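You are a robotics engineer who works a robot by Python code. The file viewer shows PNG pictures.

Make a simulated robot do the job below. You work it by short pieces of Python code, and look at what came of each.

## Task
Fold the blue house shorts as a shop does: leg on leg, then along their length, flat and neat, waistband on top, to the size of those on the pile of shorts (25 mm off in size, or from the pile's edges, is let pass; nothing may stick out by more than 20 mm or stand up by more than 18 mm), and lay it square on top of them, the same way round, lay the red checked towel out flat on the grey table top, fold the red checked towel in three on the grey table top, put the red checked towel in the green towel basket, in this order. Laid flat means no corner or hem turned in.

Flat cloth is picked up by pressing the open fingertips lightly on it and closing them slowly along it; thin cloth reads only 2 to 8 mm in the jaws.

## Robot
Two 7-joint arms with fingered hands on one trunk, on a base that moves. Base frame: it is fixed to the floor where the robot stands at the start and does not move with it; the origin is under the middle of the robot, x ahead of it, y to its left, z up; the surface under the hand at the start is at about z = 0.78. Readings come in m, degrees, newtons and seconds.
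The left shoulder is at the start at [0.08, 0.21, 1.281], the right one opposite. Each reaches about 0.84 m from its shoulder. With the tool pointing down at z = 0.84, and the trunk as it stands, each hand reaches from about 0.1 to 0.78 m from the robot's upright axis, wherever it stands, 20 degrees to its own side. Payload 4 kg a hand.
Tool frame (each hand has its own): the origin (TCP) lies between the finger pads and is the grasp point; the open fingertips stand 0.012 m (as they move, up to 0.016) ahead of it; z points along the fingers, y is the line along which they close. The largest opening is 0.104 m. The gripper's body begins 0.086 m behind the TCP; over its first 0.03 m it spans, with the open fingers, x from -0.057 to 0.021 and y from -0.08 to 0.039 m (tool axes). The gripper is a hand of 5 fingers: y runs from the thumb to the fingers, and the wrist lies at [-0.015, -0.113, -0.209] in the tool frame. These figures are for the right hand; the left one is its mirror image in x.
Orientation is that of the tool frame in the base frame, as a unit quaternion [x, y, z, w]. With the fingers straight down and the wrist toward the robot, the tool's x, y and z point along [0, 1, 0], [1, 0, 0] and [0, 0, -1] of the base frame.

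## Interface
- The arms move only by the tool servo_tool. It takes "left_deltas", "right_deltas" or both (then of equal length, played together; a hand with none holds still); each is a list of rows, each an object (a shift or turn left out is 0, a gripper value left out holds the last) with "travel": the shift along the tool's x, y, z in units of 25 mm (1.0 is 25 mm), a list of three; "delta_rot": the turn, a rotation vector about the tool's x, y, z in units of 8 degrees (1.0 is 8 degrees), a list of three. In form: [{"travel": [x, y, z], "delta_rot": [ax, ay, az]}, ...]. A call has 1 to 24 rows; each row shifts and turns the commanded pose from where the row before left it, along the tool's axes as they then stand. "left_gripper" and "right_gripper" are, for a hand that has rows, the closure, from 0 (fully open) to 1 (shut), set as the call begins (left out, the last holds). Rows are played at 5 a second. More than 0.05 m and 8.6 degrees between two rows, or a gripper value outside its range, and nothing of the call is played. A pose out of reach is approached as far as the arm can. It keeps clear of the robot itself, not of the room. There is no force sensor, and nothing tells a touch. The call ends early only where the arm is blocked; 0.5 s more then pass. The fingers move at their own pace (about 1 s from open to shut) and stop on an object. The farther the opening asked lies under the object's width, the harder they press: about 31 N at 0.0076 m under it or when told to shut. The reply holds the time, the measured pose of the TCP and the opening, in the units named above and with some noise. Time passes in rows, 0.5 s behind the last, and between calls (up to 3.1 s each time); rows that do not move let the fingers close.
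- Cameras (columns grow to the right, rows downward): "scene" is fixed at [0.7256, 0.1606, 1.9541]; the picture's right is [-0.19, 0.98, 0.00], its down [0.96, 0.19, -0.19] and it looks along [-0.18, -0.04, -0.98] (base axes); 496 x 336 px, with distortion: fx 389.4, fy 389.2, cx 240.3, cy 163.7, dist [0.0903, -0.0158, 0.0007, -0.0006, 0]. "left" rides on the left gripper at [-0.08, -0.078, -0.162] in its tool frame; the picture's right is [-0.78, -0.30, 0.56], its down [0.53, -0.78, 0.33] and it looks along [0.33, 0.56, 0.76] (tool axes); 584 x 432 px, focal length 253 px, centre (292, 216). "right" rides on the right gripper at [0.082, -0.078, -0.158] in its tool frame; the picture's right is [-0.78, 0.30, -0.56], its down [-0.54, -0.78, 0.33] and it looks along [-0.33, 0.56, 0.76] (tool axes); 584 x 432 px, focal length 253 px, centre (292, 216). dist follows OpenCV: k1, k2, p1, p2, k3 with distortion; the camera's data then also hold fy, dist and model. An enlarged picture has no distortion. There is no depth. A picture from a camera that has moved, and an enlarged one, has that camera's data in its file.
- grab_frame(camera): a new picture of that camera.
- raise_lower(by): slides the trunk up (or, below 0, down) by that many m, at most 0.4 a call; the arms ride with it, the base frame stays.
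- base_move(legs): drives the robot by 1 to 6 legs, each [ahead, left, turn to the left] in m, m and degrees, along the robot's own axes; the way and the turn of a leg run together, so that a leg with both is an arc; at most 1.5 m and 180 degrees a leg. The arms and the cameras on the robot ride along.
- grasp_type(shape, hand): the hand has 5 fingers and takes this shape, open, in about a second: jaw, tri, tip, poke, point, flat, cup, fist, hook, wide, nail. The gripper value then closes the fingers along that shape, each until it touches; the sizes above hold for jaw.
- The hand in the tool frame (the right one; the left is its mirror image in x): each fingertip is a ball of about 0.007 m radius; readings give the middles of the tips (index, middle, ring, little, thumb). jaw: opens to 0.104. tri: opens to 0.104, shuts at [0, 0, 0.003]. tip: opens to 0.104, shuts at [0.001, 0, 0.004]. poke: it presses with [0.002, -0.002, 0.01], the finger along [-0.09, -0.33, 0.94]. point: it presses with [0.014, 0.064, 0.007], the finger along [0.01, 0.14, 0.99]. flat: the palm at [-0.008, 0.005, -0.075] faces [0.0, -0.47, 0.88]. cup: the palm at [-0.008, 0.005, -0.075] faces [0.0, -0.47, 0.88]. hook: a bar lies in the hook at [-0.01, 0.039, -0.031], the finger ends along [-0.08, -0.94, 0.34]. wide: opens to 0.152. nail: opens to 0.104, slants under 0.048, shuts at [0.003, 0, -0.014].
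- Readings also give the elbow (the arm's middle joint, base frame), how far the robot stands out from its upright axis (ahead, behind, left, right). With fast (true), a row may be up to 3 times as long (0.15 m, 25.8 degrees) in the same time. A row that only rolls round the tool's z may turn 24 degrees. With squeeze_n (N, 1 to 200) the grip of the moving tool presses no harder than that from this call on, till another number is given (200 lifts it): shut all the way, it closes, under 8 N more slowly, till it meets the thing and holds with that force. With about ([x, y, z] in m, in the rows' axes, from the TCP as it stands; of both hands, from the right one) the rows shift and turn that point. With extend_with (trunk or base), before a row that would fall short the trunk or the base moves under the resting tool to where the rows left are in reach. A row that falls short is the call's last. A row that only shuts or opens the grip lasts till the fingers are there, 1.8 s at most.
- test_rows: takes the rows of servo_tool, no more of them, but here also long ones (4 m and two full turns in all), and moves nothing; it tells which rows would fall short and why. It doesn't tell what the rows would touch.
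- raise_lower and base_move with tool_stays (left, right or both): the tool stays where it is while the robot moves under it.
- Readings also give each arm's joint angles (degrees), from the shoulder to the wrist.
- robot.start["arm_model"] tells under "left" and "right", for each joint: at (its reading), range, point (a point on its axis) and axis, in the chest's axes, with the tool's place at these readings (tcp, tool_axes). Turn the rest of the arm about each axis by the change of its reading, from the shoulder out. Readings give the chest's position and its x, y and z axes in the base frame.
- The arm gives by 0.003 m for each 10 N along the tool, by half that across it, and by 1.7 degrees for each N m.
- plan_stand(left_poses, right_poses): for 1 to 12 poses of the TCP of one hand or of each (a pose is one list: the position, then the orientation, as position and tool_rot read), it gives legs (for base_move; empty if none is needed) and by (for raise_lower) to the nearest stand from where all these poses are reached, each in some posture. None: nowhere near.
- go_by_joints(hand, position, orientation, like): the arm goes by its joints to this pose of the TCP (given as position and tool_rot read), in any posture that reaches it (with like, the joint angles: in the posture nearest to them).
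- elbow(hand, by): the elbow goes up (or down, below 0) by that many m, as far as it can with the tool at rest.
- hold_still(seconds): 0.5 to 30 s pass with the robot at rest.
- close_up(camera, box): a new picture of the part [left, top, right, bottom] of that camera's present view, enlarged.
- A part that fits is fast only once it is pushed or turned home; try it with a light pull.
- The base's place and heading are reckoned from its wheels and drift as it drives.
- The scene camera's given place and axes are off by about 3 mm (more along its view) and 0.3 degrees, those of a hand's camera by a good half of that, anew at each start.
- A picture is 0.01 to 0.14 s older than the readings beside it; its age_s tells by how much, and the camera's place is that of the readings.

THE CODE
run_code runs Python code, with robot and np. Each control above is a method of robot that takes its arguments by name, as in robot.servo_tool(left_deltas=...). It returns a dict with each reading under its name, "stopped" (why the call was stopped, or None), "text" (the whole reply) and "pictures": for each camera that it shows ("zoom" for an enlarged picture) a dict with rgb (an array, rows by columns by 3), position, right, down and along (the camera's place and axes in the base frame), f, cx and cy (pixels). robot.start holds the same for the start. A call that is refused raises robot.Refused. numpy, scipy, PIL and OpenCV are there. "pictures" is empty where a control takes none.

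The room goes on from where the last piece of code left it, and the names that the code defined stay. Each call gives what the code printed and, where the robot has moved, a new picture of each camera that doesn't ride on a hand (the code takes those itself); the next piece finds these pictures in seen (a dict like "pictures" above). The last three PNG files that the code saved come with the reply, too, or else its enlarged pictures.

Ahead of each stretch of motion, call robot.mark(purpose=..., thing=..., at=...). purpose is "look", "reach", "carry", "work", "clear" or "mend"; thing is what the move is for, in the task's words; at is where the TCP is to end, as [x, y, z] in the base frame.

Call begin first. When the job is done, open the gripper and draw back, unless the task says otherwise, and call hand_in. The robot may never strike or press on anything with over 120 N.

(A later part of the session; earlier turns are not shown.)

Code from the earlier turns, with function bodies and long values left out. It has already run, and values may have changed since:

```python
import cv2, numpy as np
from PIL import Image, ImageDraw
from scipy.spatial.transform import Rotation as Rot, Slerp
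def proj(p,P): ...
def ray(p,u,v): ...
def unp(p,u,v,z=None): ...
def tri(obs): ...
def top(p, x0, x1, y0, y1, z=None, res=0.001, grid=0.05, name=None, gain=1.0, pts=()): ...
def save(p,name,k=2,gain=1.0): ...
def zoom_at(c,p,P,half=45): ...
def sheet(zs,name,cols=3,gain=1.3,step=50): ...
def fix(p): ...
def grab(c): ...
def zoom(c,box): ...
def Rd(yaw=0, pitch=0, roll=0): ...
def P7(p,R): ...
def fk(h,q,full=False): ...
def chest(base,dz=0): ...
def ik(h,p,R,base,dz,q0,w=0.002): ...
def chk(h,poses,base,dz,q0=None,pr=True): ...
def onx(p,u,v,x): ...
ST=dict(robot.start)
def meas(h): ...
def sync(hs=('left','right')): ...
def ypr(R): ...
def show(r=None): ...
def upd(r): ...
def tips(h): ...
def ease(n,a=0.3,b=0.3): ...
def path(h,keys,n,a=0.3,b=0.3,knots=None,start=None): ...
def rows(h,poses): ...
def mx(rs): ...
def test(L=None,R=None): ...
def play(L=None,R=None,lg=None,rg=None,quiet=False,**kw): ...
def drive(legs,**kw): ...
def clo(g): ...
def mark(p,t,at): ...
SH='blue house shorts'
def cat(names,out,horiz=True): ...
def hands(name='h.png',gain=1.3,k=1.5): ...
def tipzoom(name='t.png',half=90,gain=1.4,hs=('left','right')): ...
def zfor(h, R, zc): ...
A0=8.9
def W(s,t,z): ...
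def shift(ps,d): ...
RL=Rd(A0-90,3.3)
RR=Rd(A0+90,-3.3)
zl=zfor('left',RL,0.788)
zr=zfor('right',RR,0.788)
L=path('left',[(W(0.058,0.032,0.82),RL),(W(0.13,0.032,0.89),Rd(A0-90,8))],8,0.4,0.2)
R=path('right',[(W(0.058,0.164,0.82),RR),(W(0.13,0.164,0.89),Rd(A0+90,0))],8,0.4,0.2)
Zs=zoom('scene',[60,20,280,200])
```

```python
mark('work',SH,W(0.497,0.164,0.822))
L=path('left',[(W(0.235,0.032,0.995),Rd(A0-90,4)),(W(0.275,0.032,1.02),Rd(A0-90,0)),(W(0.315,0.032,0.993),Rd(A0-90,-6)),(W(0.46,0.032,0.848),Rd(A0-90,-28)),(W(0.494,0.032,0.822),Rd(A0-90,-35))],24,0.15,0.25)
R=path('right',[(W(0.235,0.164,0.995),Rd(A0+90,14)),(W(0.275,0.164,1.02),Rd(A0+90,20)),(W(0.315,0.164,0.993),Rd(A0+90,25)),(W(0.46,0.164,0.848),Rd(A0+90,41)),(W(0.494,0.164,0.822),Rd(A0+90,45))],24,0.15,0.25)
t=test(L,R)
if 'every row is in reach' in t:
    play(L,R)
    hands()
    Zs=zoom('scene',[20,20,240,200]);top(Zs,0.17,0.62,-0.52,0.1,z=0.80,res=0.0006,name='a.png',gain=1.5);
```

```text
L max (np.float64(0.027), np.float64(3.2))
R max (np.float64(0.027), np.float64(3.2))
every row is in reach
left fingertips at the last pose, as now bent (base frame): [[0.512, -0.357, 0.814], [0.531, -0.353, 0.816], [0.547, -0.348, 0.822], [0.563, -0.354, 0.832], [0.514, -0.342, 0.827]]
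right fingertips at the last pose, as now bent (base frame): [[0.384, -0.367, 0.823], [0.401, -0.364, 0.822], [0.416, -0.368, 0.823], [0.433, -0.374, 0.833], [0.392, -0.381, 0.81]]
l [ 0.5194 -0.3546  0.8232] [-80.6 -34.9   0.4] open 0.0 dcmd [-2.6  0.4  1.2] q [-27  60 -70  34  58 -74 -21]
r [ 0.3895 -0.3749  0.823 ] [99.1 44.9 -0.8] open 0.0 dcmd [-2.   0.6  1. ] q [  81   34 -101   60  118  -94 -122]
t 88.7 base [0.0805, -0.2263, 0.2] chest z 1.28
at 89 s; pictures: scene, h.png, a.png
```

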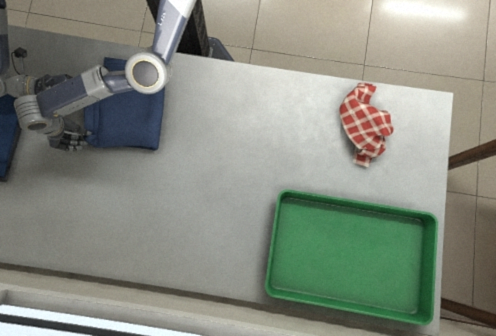

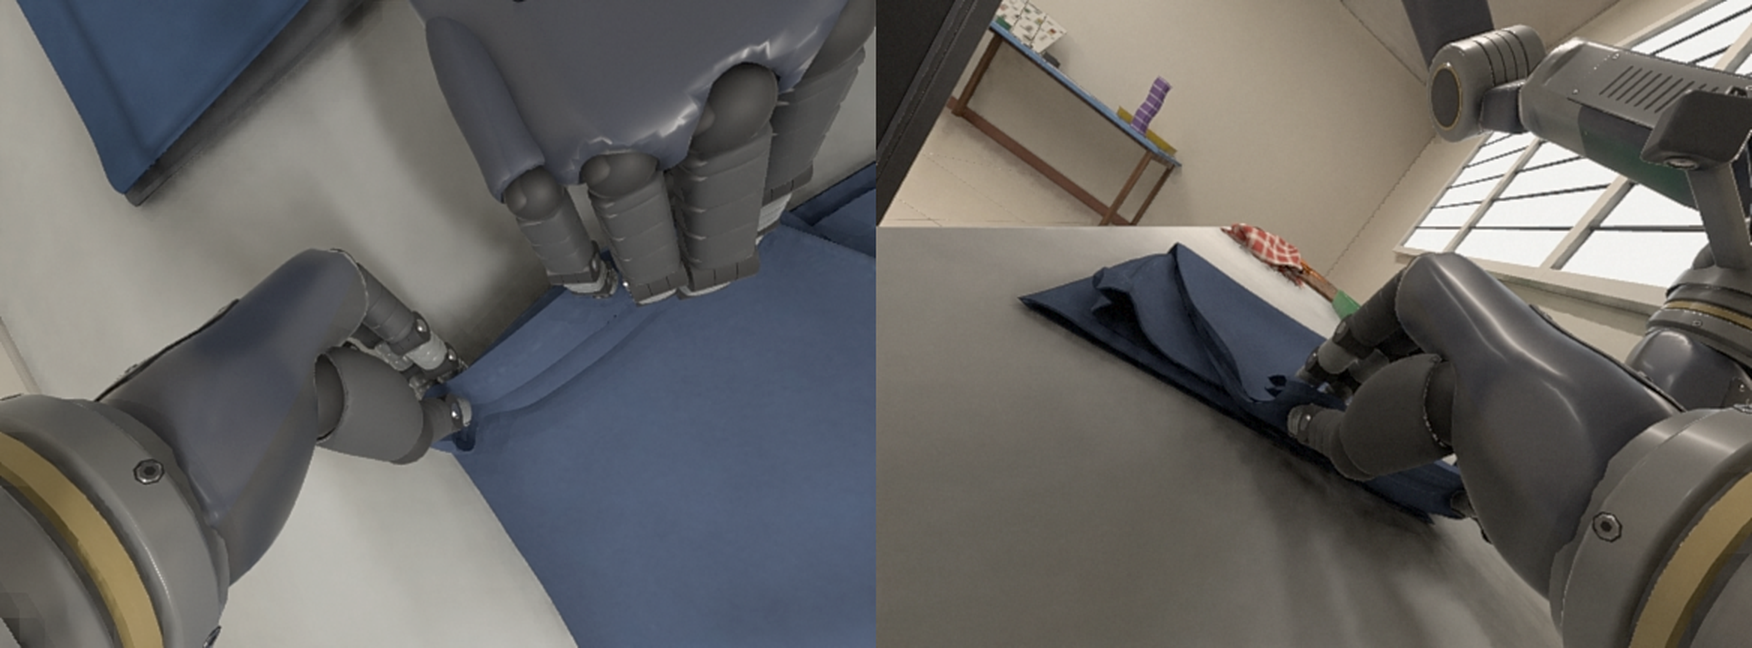

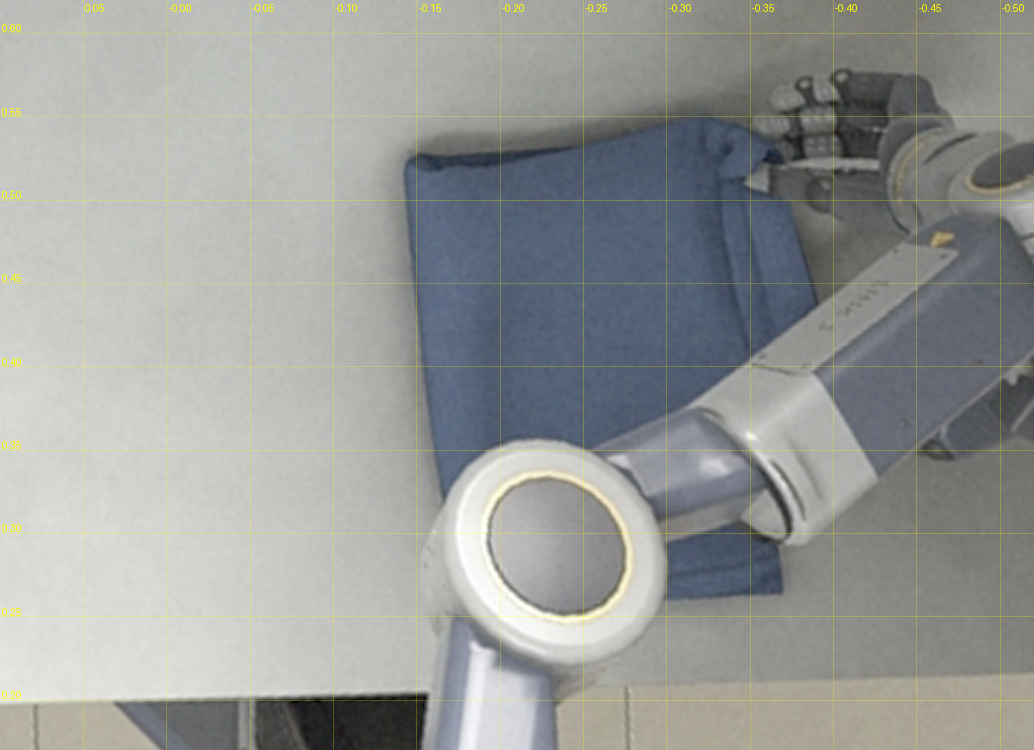

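```python
mark('clear',SH,W(0.56,0.164,0.87))
L=path('left',[(W(0.502,0.032,0.821),Rd(A0-90,-35))],2,0.3,0)
R=path('right',[(W(0.502,0.164,0.821),Rd(A0+90,45))],2,0.3,0)
play(L,R,quiet=True)
L=path('left',[(W(0.522,0.034,0.827),Rd(A0-90,-33)),(W(0.545,0.04,0.845),Rd(A0-90,-25)),(W(0.545,0.05,0.885),Rd(A0-90,-12))],9,0.5,0.3)
R=path('right',[(W(0.522,0.164,0.827),Rd(A0+90,43)),(W(0.548,0.168,0.845),Rd(A0+88,38)),(W(0.555,0.18,0.885),Rd(A0+80,25))],9,0.5,0.3)
t=test(L,R)
if 'every row is in reach' in t:
    play(L,R,lg=clo(0.03),rg=clo(0.03))
    hands()
    Zs=zoom('scene',[20,20,240,200]);top(Zs,0.17,0.62,-0.52,0.1,z=0.80,res=0.0006,name='a.png',gain=1.5);
```

```text
L max (np.float64(0.016), np.float64(4.6))
R max (np.float64(0.021), np.float64(4.6))
every row is in reach
left fingertips at the last pose, as now bent (base frame): [[0.504, -0.411, 0.88], [0.52, -0.408, 0.881], [0.537, -0.401, 0.885], [0.552, -0.403, 0.897], [0.509, -0.394, 0.885]]
right fingertips at the last pose, as now bent (base frame): [[0.378, -0.428, 0.884], [0.396, -0.43, 0.883], [0.41, -0.434, 0.886], [0.425, -0.44, 0.898], [0.384, -0.447, 0.878]]
l [ 0.5093 -0.4053  0.8858] [-81.2 -11.8   0.5] open 0.031 dcmd [-2.8  2.9  0.8] q [-13  56 -68  60  56 -65 -16]
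r [ 0.3821 -0.4378  0.8864] [88.9 24.8 -0.2] open 0.0323 dcmd [-3.1  0.4  1.4] q [ 104   46 -108   92  106  -83 -100]
t 92.6 base [0.0805, -0.2263, 0.2] chest z 1.2808
at 93 s; pictures: scene, h.png, a.png
```

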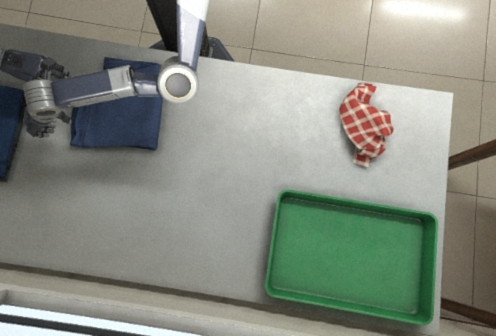

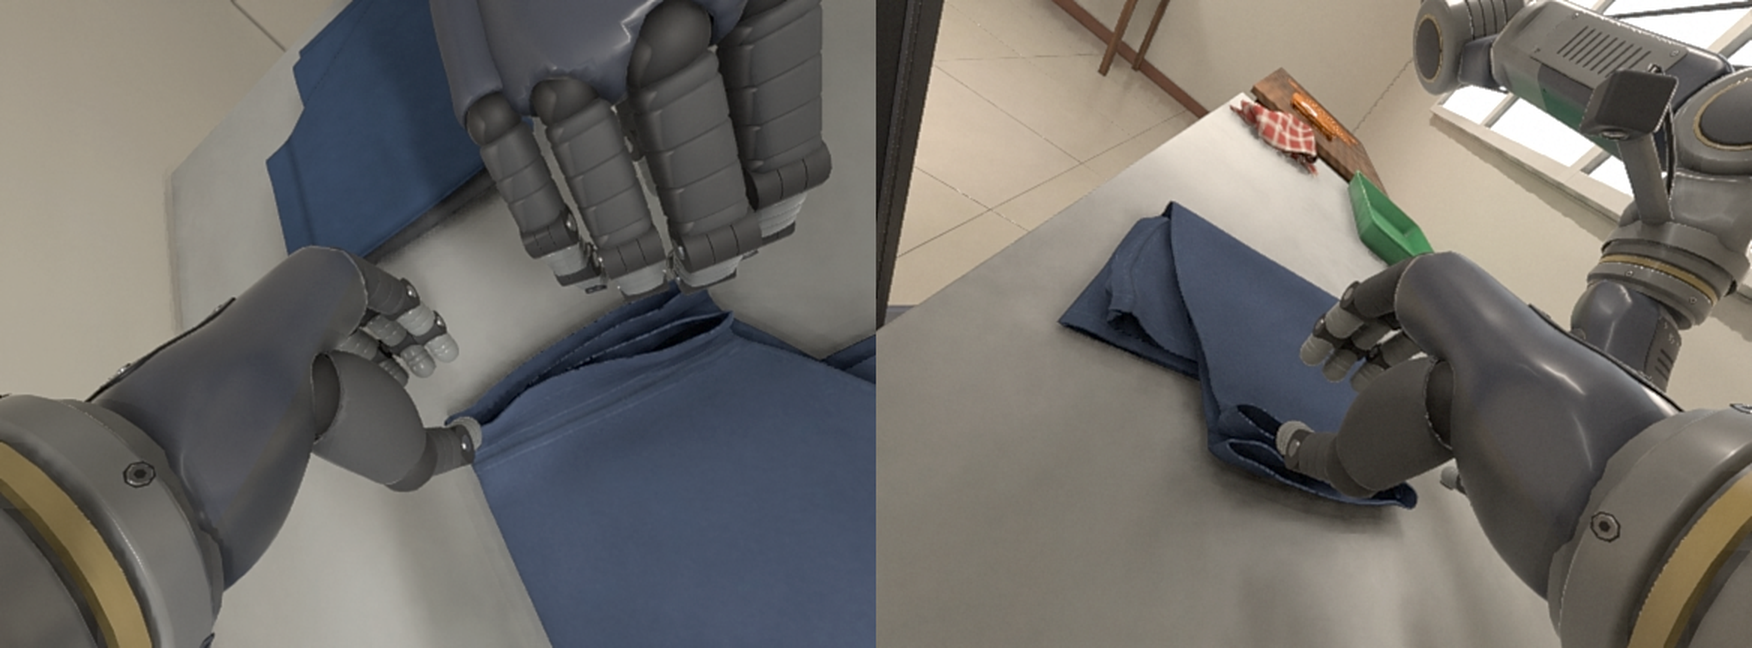

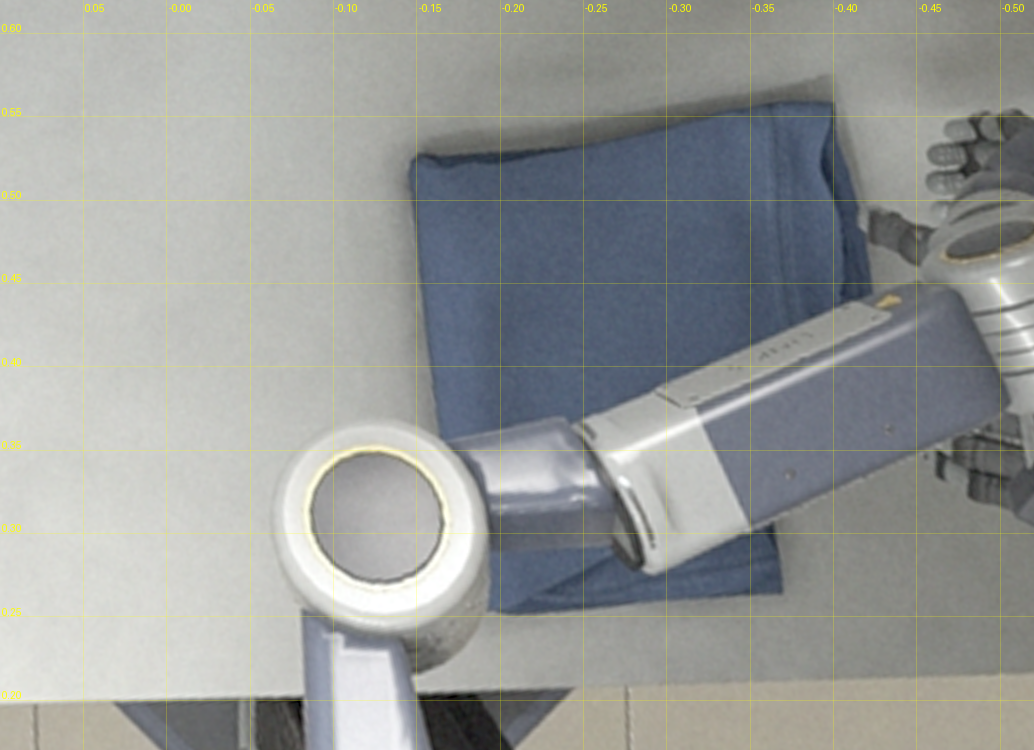

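```python
z1=zoom('left',[280,170,520,350]);z2=zoom('right',[110,120,380,350])
sheet([z1,z2],'a.png',cols=2,gain=1.8);Image.open('a.png').resize((1752,648),Image.LANCZOS).save('a.png')
PZ3=zoom('left',[150,0,390,178])
top(PZ3,0.40,0.75,-0.98,-0.5,z=0.81,res=0.0007,name='b.png',gain=1.6)
z3=zoom('scene',[60,105,140,160]);sheet([z3],'c.png',cols=1,gain=1.8);Image.open('c.png').resize((992,662),Image.LANCZOS).save('c.png')
```

```text
at 93 s; pictures: a.png, b.png, c.png
```

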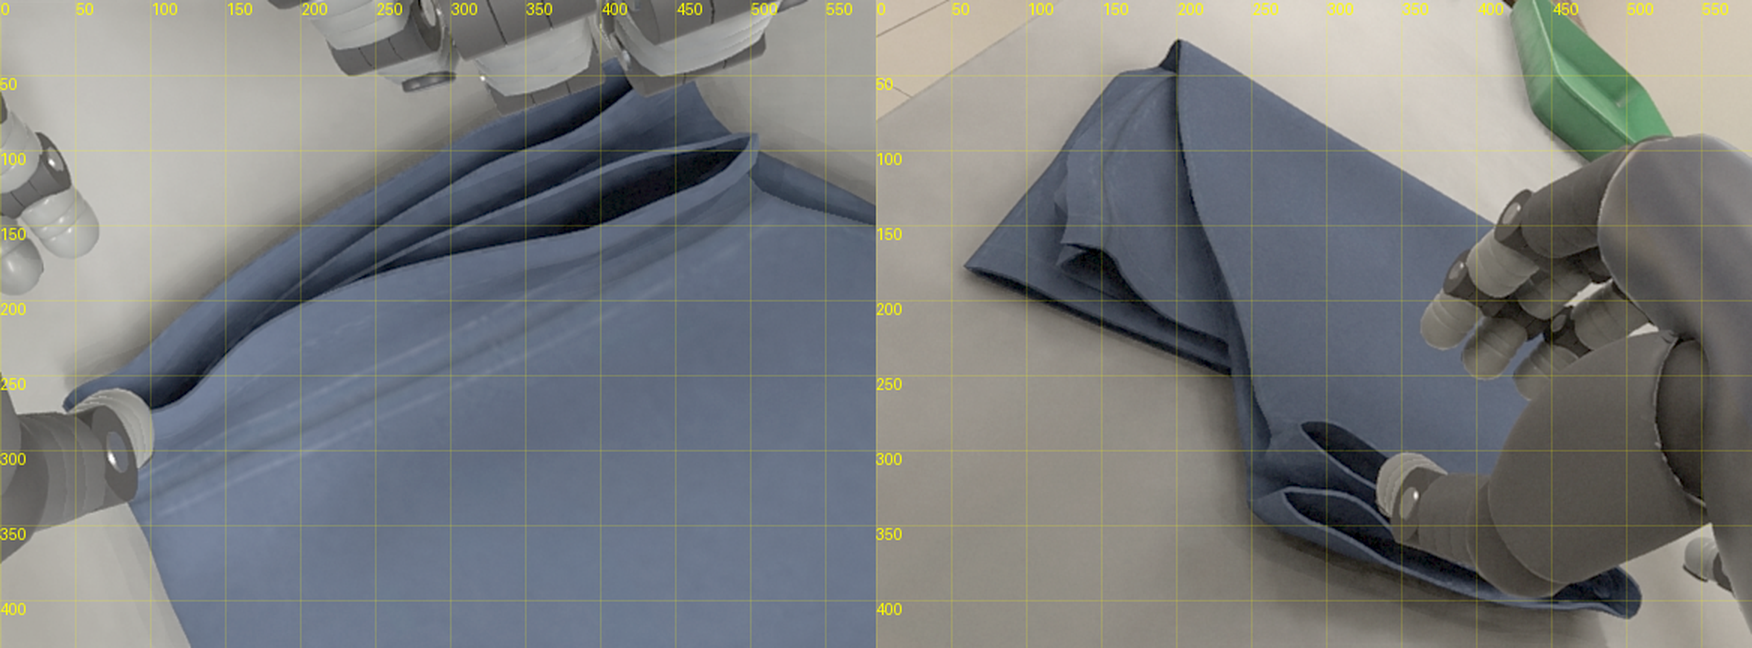

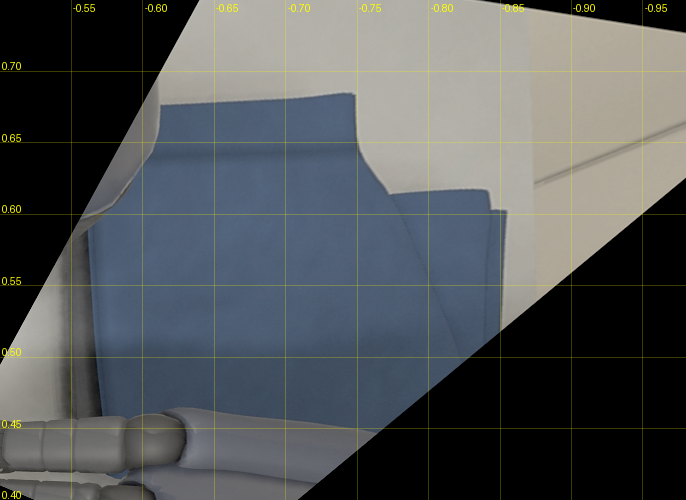

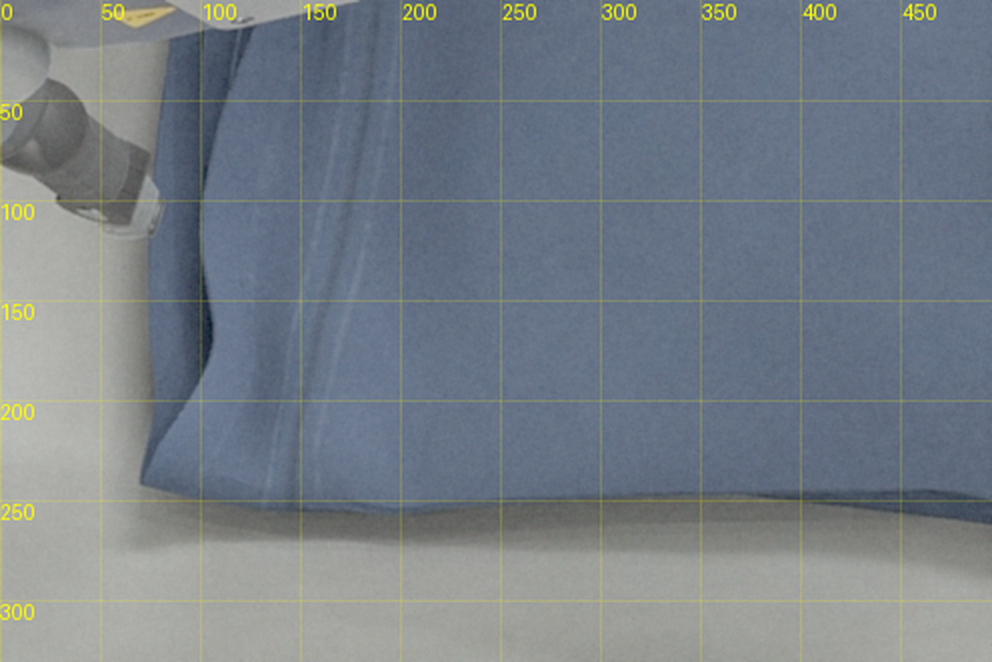

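```python
print('outer top',tri([(z1,503,90),(z2,283,283)]))
print('outer lower',tri([(z1,413,40),(z2,270,331)]))
print('fold corner',tri([(z3,71,241),(z2,509,398)]),tri([(z3,71,241),(z1,44,269)]))
Zs=zoom('scene',[90,45,180,105])
sheet([Zs],'a.png',cols=1,gain=1.8);Image.open('a.png').resize((992,662),Image.LANCZOS).save('a.png')
for z in (0.785,0.79,0.80,0.81):print(z,'hem lower',unp(z2,59,177,z),'hem upper',unp(z2,121,177,z),unp(z2,124,162,z),'fold outer',unp(z2,201,26,z))
```

```text
outer top (array([ 0.3735, -0.4034,  0.8195]), [0.00045559503105159515, 0.0004555950310516633])
outer lower (array([ 0.3819, -0.429 ,  0.81  ]), [0.005250939117153, 0.005250939117152972])
fold corner (array([ 0.5598, -0.3928,  0.8118]), [0.000623470763209366, 0.0006234707632095]) (array([ 0.5592, -0.4   ,  0.801 ]), [0.0015403845123695414, 0.0015403845123694506])
0.785 hem lower [ 0.2556 -0.3783  0.785 ] hem upper [ 0.2782 -0.3574  0.785 ] [ 0.2744 -0.3457  0.785 ] fold outer [ 0.2506 -0.1428  0.785 ]
0.79 hem lower [ 0.2566 -0.3829  0.79  ] hem upper [ 0.2787 -0.3625  0.79  ] [ 0.275  -0.3511  0.79  ] fold outer [ 0.2517 -0.1529  0.79  ]
0.8 hem lower [ 0.2586 -0.392   0.8   ] hem upper [ 0.2796 -0.3726  0.8   ] [ 0.2761 -0.3618  0.8   ] fold outer [ 0.2539 -0.1732  0.8   ]
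0.81 hem lower [ 0.2605 -0.4012  0.81  ] hem upper [ 0.2805 -0.3828  0.81  ] [ 0.2772 -0.3725  0.81  ] fold outer [ 0.2561 -0.1934  0.81  ]
at 93 s; pictures: a.png
```

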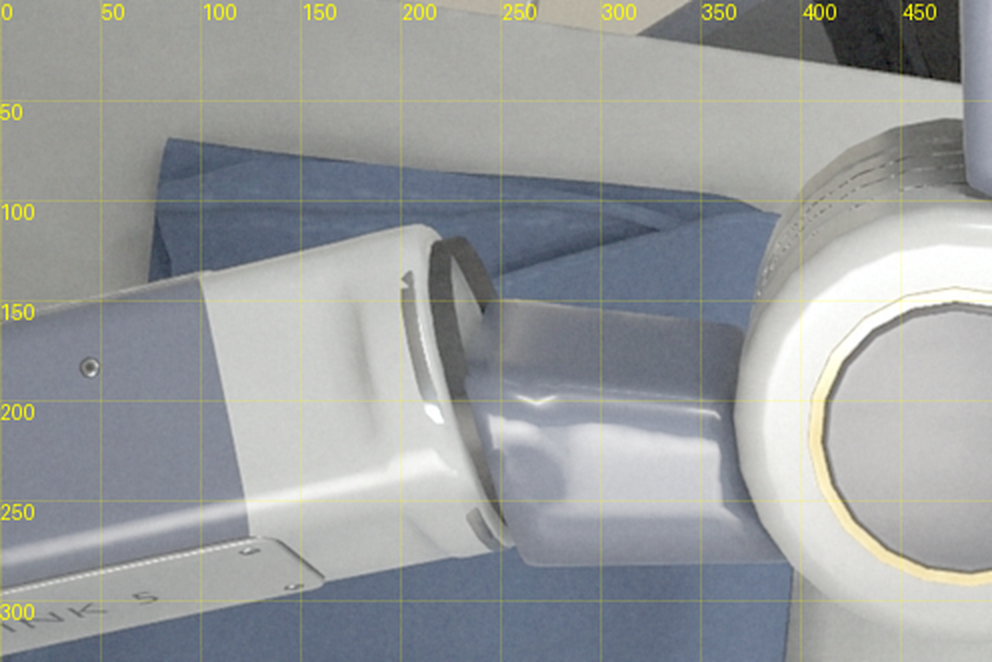

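```python
mark('work',SH,[0.392,-0.41,0.797])
RL=Rd(A0-90,-2);RR=Rd(A0+80,2)
L=path('left',[([0.52,-0.376,0.848],RL),([0.521,-0.378,0.822],RL),([0.523,-0.388,0.796],RL)],10,0.3,0.4);L+=[L[-1]]*3
R=path('right',[([0.39,-0.396,0.852],Rd(A0+80,8)),([0.391,-0.397,0.826],RR),([0.393,-0.41,0.797],RR)],10,0.3,0.4);R+=[R[-1]]*3
t=test(L,R)
if 'every row is in reach' in t:
    play(L,R,lg=clo(0.008),rg=clo(0.008))
    hands();tipzoom(half=130)
```

```text
L max (np.float64(0.017), np.float64(3.1))
R max (np.float64(0.018), np.float64(4.4))
every row is in reach
left fingertips at the last pose, as now bent (base frame): [[0.518, -0.408, 0.792], [0.535, -0.406, 0.792], [0.551, -0.404, 0.796], [0.567, -0.403, 0.809], [0.517, -0.363, 0.795]]
right fingertips at the last pose, as now bent (base frame): [[0.385, -0.385, 0.795], [0.402, -0.386, 0.795], [0.419, -0.385, 0.799], [0.434, -0.384, 0.811], [0.39, -0.432, 0.794]]
l [ 0.5204 -0.385   0.798 ] [-81.2  -1.9   0.2] open 0.0073 dcmd [-2.6  3.   2. ] q [ -6  44 -68  55  59 -47 -33]
r [ 0.3902 -0.4095  0.7991] [88.7  2.  -0.3] open 0.0083 dcmd [-2.8  0.5  2.1] q [  91   47 -121   96   82  -60  -81]
t 95.6 base [0.0805, -0.2263, 0.2] chest z 1.2796
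at 96 s; pictures: scene, h.png, t.png
```

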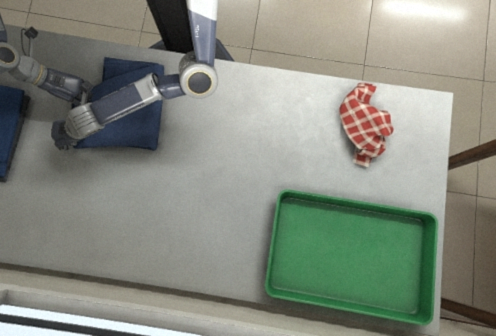

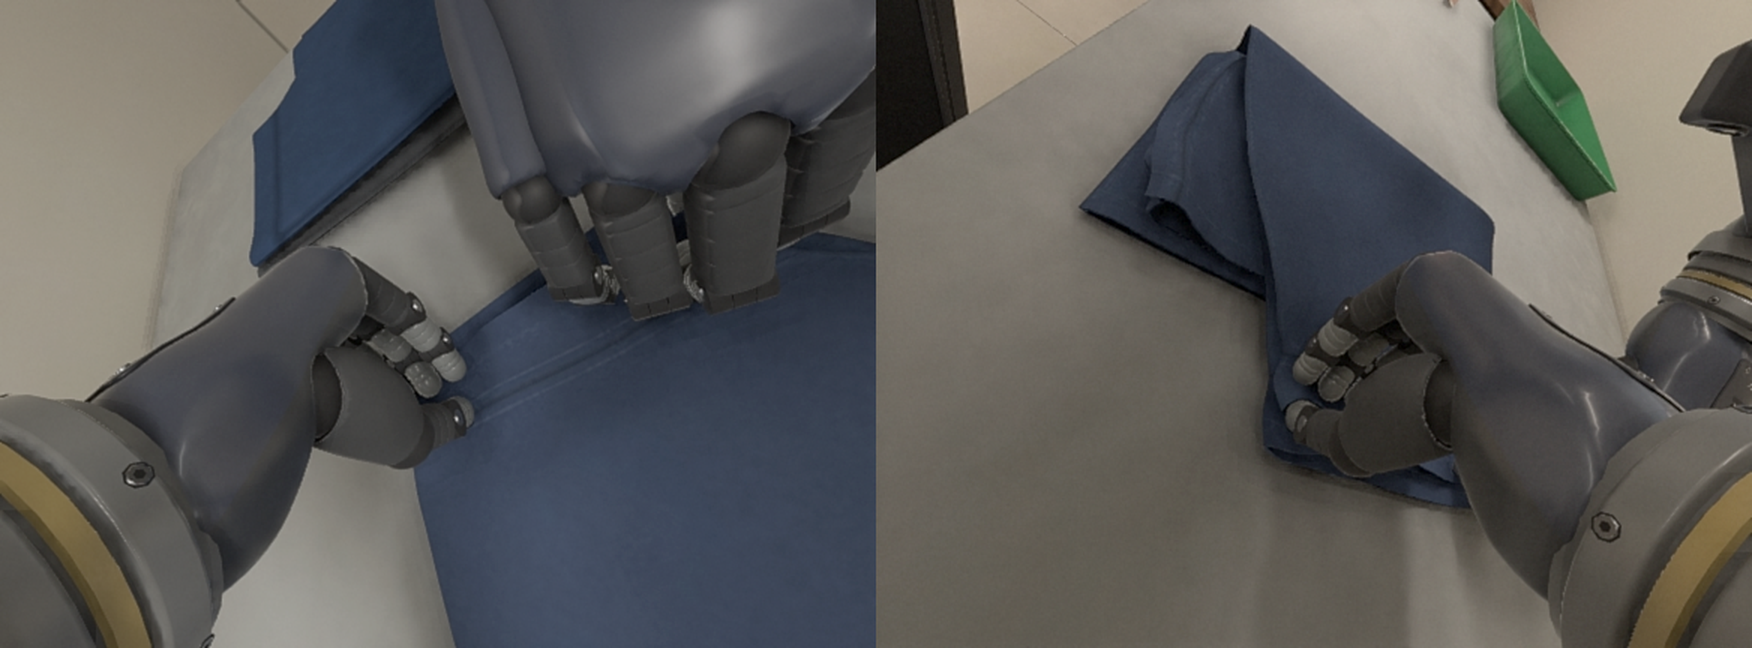

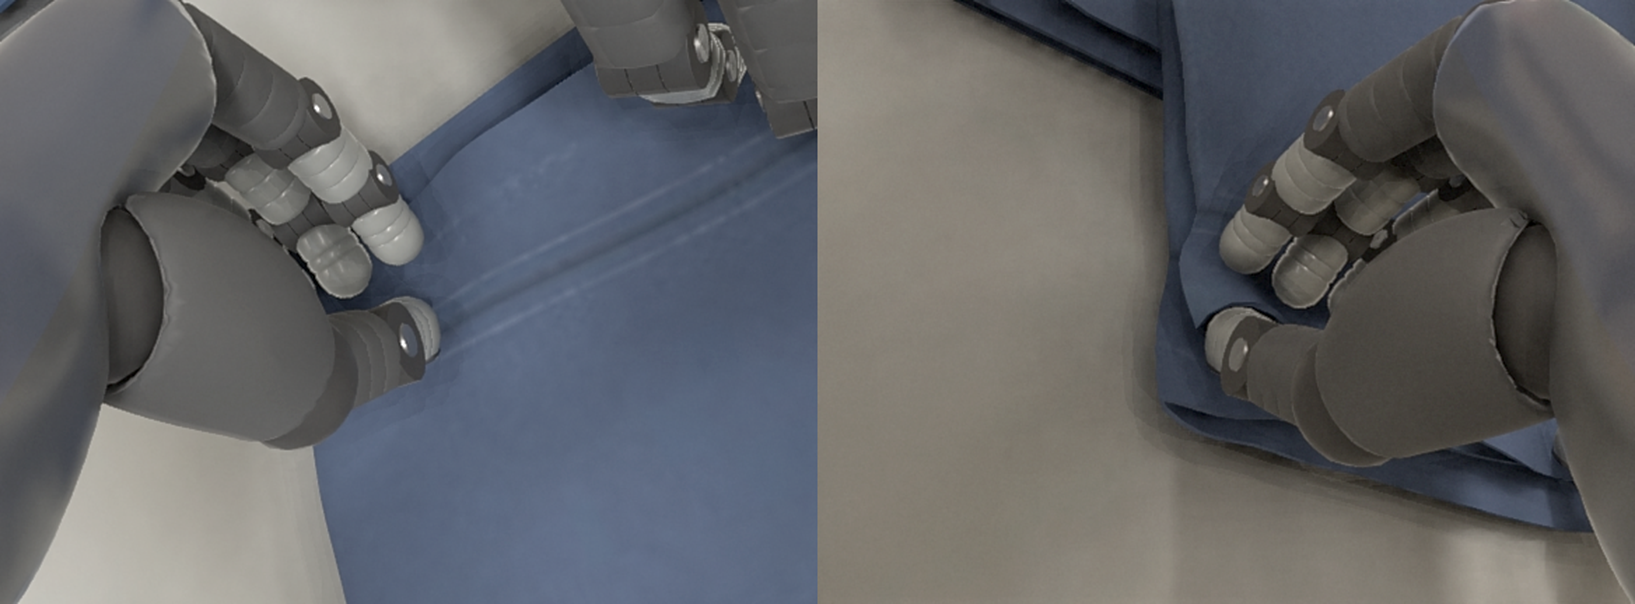

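```python
def basepose():
    b=ST['robot x, y, heading'];return np.array(b,float)
def rebase(p,R,bfrom,bto):
    # pose that, riding with the base from bfrom to bto, ends at (p,R)
    Ra=Rot.from_euler('z',bfrom[2]-bto[2],degrees=True)
    return Ra.apply(np.array(p)-[bto[0],bto[1],0])+[bfrom[0],bfrom[1],0],Ra*R
def leg_to(bto,bfrom=None):
    b=basepose() if bfrom is None else bfrom;th=np.radians(bto[2]-b[2])
    d=Rot.from_euler('z',-b[2],degrees=True).apply([bto[0]-b[0],bto[1]-b[1],0])[:2]
    V=np.eye(2) if abs(th)<1e-4 else np.array([[np.sin(th),-(1-np.cos(th))],[1-np.cos(th),np.sin(th)]])/th
    a=np.linalg.solve(V,d);return [float(a[0]),float(a[1]),float(np.degrees(th))]
BP=np.array([0.04,0.14,-60.])
pl,Rl=rebase([0.495,-0.172,0.895],Rd(-92,9),basepose(),BP);pr,Rr=rebase([0.29,-0.19,0.895],Rd(-76,9),basepose(),BP)
print(pl,ypr(Rl),pr,ypr(Rr),leg_to(BP))
mark('reach',SH,[0.29,-0.19,0.895])
L=path('left',[([0.523,-0.388,0.83],RL),([0.53,-0.24,0.905],Rd(-62,4)),(pl,Rl)],20,0.25,0.25,knots=[0,0.09,0.5,1])
R=path('right',[([0.393,-0.41,0.83],Rd(86,2)),([0.41,-0.34,0.90],Rd(42,5)),(pr,Rr)],20,0.25,0.25,knots=[0,0.09,0.5,1])
t=test(L,R)
if 'every row is in reach' in t:
    play(L,R,lg=None,rg=None)
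    print(ST['left_elbow'],ST['right_elbow'])
    hands()
    Zs=zoom('scene',[20,20,240,200]);top(Zs,0.17,0.62,-0.52,0.1,z=0.80,res=0.0006,name='a.png',gain=1.5);
```

```text
[0.5774 0.0135 0.895 ] [-31.8   9.    0. ] [ 0.4911 -0.1734  0.895 ] [-15.8   9.    0. ] [-0.22805142171240902, 0.3114867955626542, -60.20000000000001]
L max (np.float64(0.036), np.float64(4.1))
R max (np.float64(0.027), np.float64(7.7))
every row is in reach
left fingertips at the last pose, as now bent (base frame): [[0.582, 0.005, 0.894], [0.591, 0.019, 0.894], [0.599, 0.033, 0.897], [0.608, 0.046, 0.911], [0.565, 0.022, 0.891]]
right fingertips at the last pose, as now bent (base frame): [[0.501, -0.169, 0.894], [0.496, -0.186, 0.895], [0.491, -0.201, 0.898], [0.488, -0.216, 0.91], [0.478, -0.168, 0.891]]
l [0.575  0.0155 0.8958] [-32.1   9.4   0.1] open 0.007 dcmd [-2.4  2.   0.8] q [ 79  25 -73  96  51 -63 -38]
r [ 0.4878 -0.1709  0.8963] [-15.7   9.3  -0. ] open 0.0073 dcmd [-3.3  2.5  1.3] q [  78  -23 -123   91  -58  -78   58]
t 100.9 base [0.0805, -0.2263, 0.2] chest z 1.2798
[0.168, 0.104, 1.005] [0.125, -0.337, 0.999]
at 101 s; pictures: scene, h.png, a.png
```

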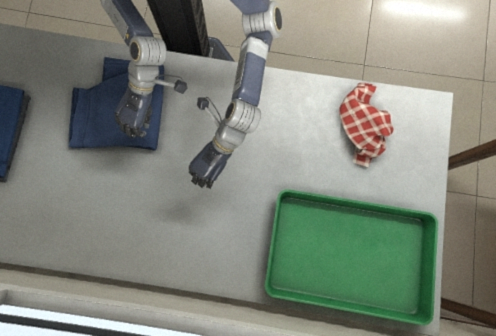

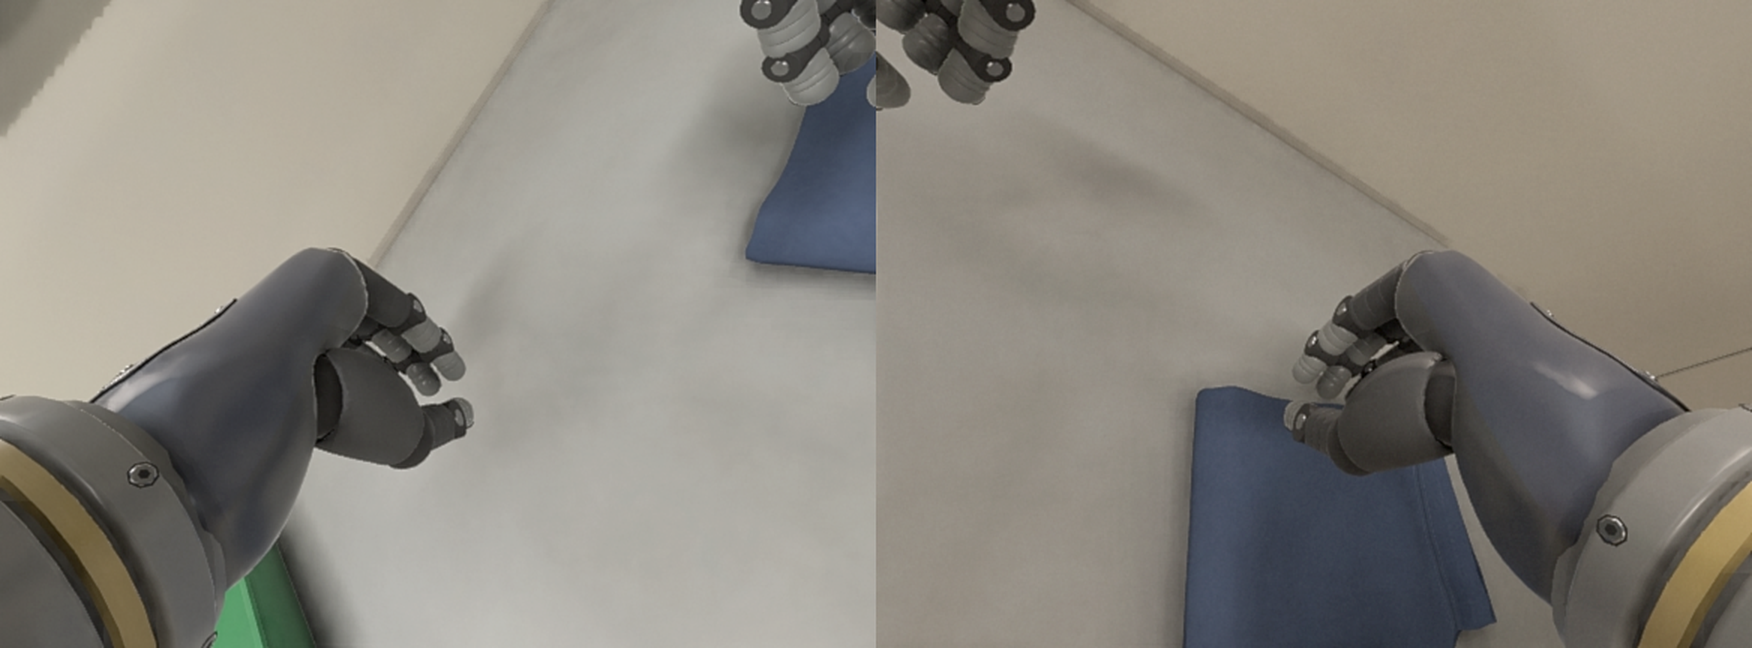

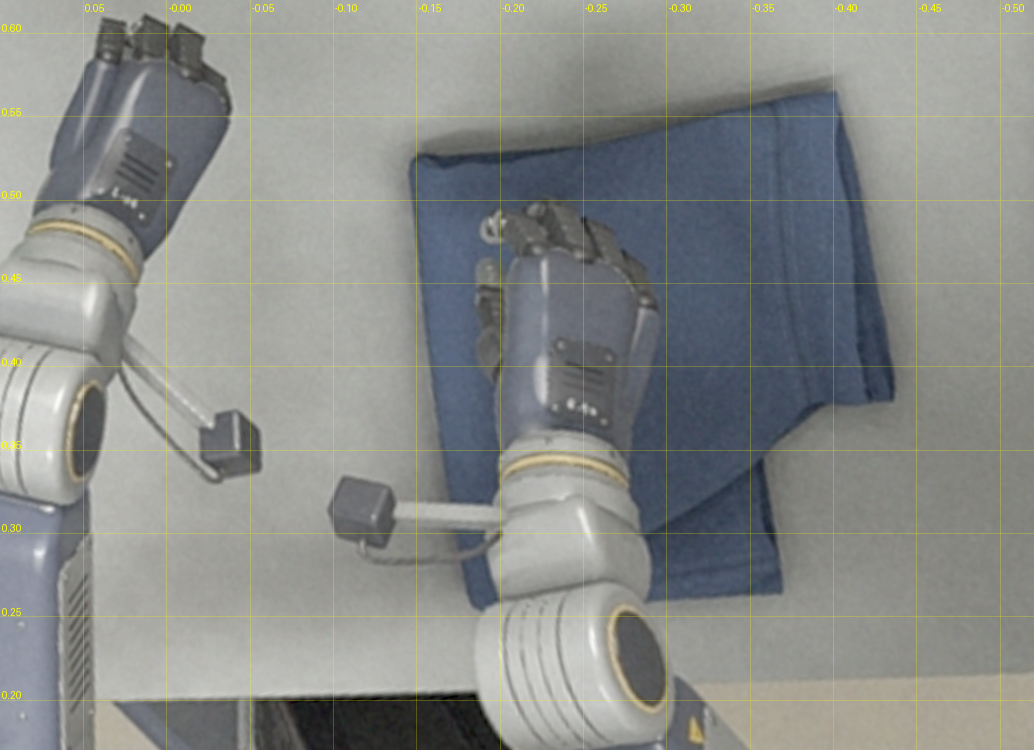

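```python
zA=zoom('right',[300,330,440,432]);zB=zoom('scene',[55,90,145,155])
sheet([zA,zB],'w.png',cols=2,gain=1.8)
drive([leg_to(BP)])
a,b=hands()
top(a,0.2,0.62,-0.5,-0.05,z=0.795,res=0.0007,name='a1.png',gain=1.5);top(b,0.2,0.62,-0.5,-0.05,z=0.795,res=0.0007,name='a2.png',gain=1.5)
Zs=zoom('scene',[20,20,240,200]);top(Zs,0.2,0.62,-0.5,-0.05,z=0.795,res=0.0007,name='a3.png',gain=1.5);
cat(['a1.png','a2.png','a3.png'],'a.png')
```

```text
l [ 0.4966 -0.169   0.8959] [-92.4   9.5   0.1] open 0.007 dcmd [0. 0. 0.] q [ 79  25 -73  96  51 -63 -38]
r [ 0.2916 -0.1865  0.8965] [-76.1   9.3   0. ] open 0.0073 dcmd [0. 0. 0.] q [  78  -23 -123   91  -58  -77   58]
t 104.3 base [0.0412, 0.1388, -60.2] chest z 1.2798
at 104 s; pictures: scene, w.png, h.png, a.png
```

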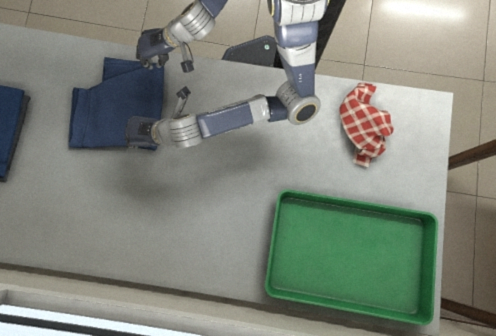

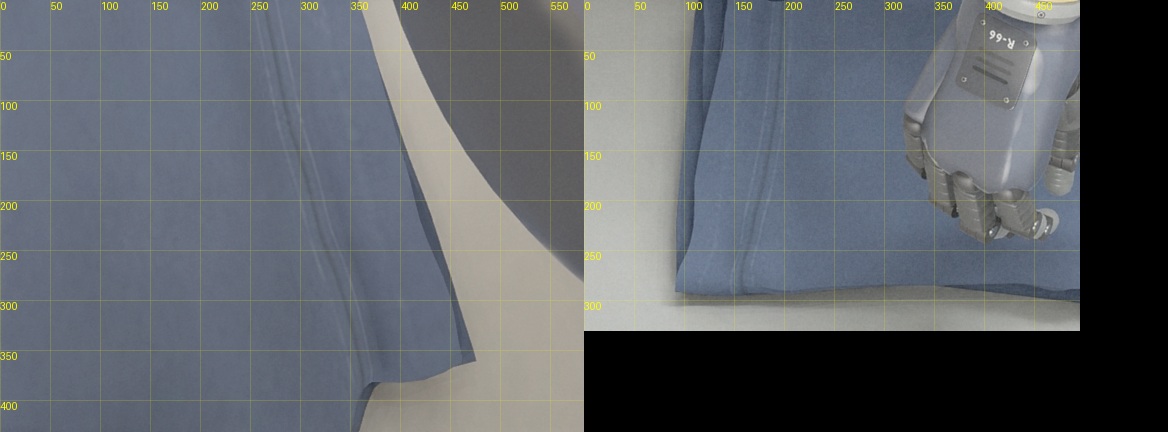

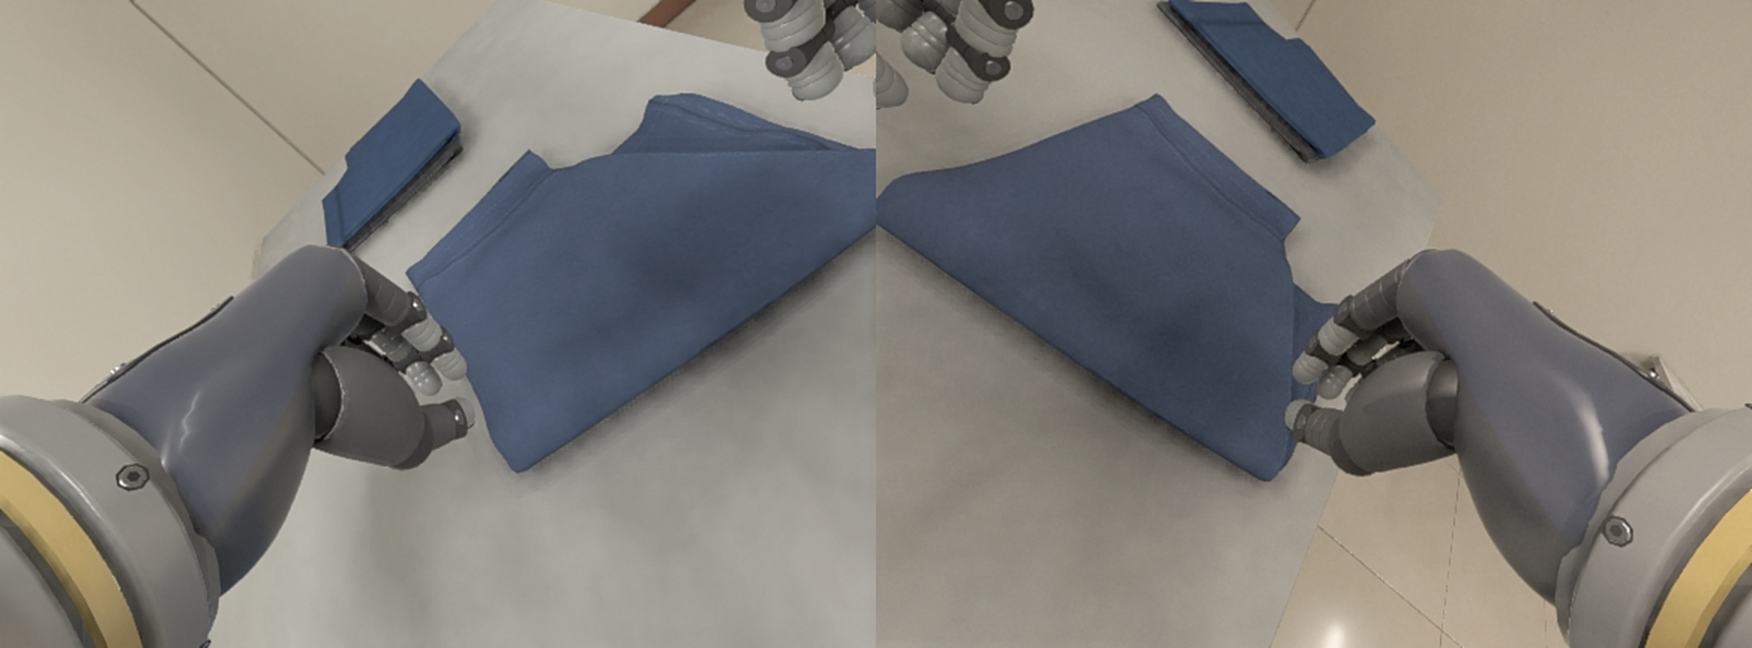

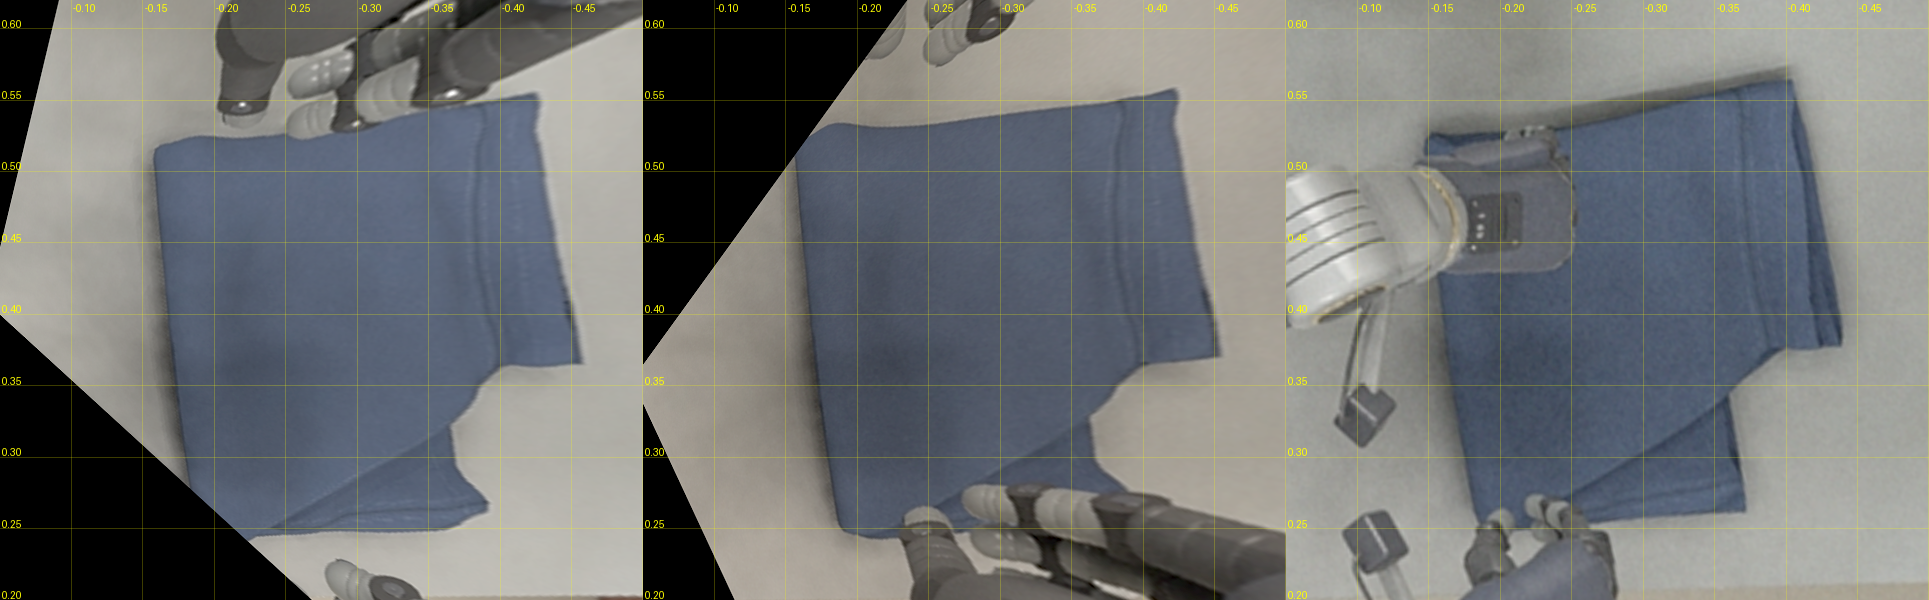

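```python
F0=np.array([0.52,-0.157]);AF=-83.7
def frame(o,yaw):
    f=np.array([np.cos(np.radians(yaw)),np.sin(np.radians(yaw))]);l=np.array([-f[1],f[0]])
    return lambda s,t,z: np.r_[np.array(o)+s*f-t*l,z]
Fp=frame(F0,AF)
BF=np.array([-0.02,-0.65,0.])
G=frame([0.425,-0.561],1.5)
tl,tr=0.036,0.24
def both(fr,yaw,keys,toe=8):
    return [(fr(s,tl,z),Rd(yaw-toe,p)) for s,z,p in keys],[(fr(s,tr,z),Rd(yaw+toe,p)) for s,z,p in keys]
kl,kr=both(Fp,AF,[(0.022,0.83,8),(0.022,0.796,8),(0.04,0.796,8),(0.12,0.91,10),(0.22,1.05,15)])
pl_,pr_=both(G,1.5,[(0.26,1.13,25),(0.255,1.06,25),(0.15,0.95,25),(0.04,0.84,20)])
b=basepose()
kl+= [rebase(p,R,b,BF) for p,R in pl_];kr+=[rebase(p,R,b,BF) for p,R in pr_]
t=test(kl,kr)
chk('right',kr,b,0,q0=ST['right_joint angles']);
```

```text
L max (np.float64(0.172), np.float64(26.9))
R max (np.float64(0.172), np.float64(26.9))
right hand would fall short: row 5, 6, 7, 8, 9 (row 5: joint 1, 2 at its end (1 is at the shoulder); short by 0.017 m and 0.0 degrees; another posture of the arm reaches the last pose; with extend_with the robot looks for a place from which the rows are in reach)
left fingertips at the last pose, as now bent (base frame): [[0.329, -0.27, 0.84], [0.344, -0.263, 0.84], [0.359, -0.255, 0.843], [0.373, -0.247, 0.857], [0.326, -0.247, 0.833]]
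right fingertips at the last pose, as now bent (base frame): [[0.168, -0.368, 0.84], [0.155, -0.379, 0.84], [0.141, -0.388, 0.844], [0.128, -0.397, 0.856], [0.149, -0.355, 0.833]]
r [ 0.284 -0.205  0.83 ] err 0.000 0.0 marg 35 [  72.  -27. -102.   82.  -63.  -60.   58.] [-0.03  0.08  1.01]
r [ 0.284 -0.205  0.796] err 0.000 0.0 marg 36 [ 71. -30. -94.  76. -70. -52.  62.] [-0.02  0.09  1.02]
r [ 0.286 -0.223  0.796] err 0.000 0.0 marg 31 [ 76. -32. -94.  75. -70. -49.  58.] [-0.    0.09  1.03]
r [ 0.295 -0.303  0.91 ] err 0.000 0.0 marg 16 [  91.  -43. -100.   86.  -65.  -52.   31.] [0.07 0.08 1.06]
r [ 0.306 -0.402  1.05 ] err 0.006 1.7 marg 0 [ 107.  -66. -103.   87.  -72.  -47.    9.] [0.16 0.04 1.15]
r [ 0.27 -0.55  1.13] err 0.100 21.4 marg 0 [107. -66. -93. 100. -24. -27. -51.] [0.16 0.05 1.16]
r [ 0.267 -0.546  1.06 ] err 0.094 19.3 marg 0 [107. -56. -90.  97. -12. -25. -53.] [0.14 0.04 1.11]
r [ 0.212 -0.456  0.95 ] err 0.023 6.1 marg 0 [107. -31. -90.  97.   8. -39. -46.] [0.05 0.02 1.02]
r [ 0.155 -0.362  0.84 ] err 0.000 0.0 marg 39 [ 68. -18. -55.  96.  19. -36. -40.] [-0.05  0.06  1.  ]
at 104 s; pictures: scene
```

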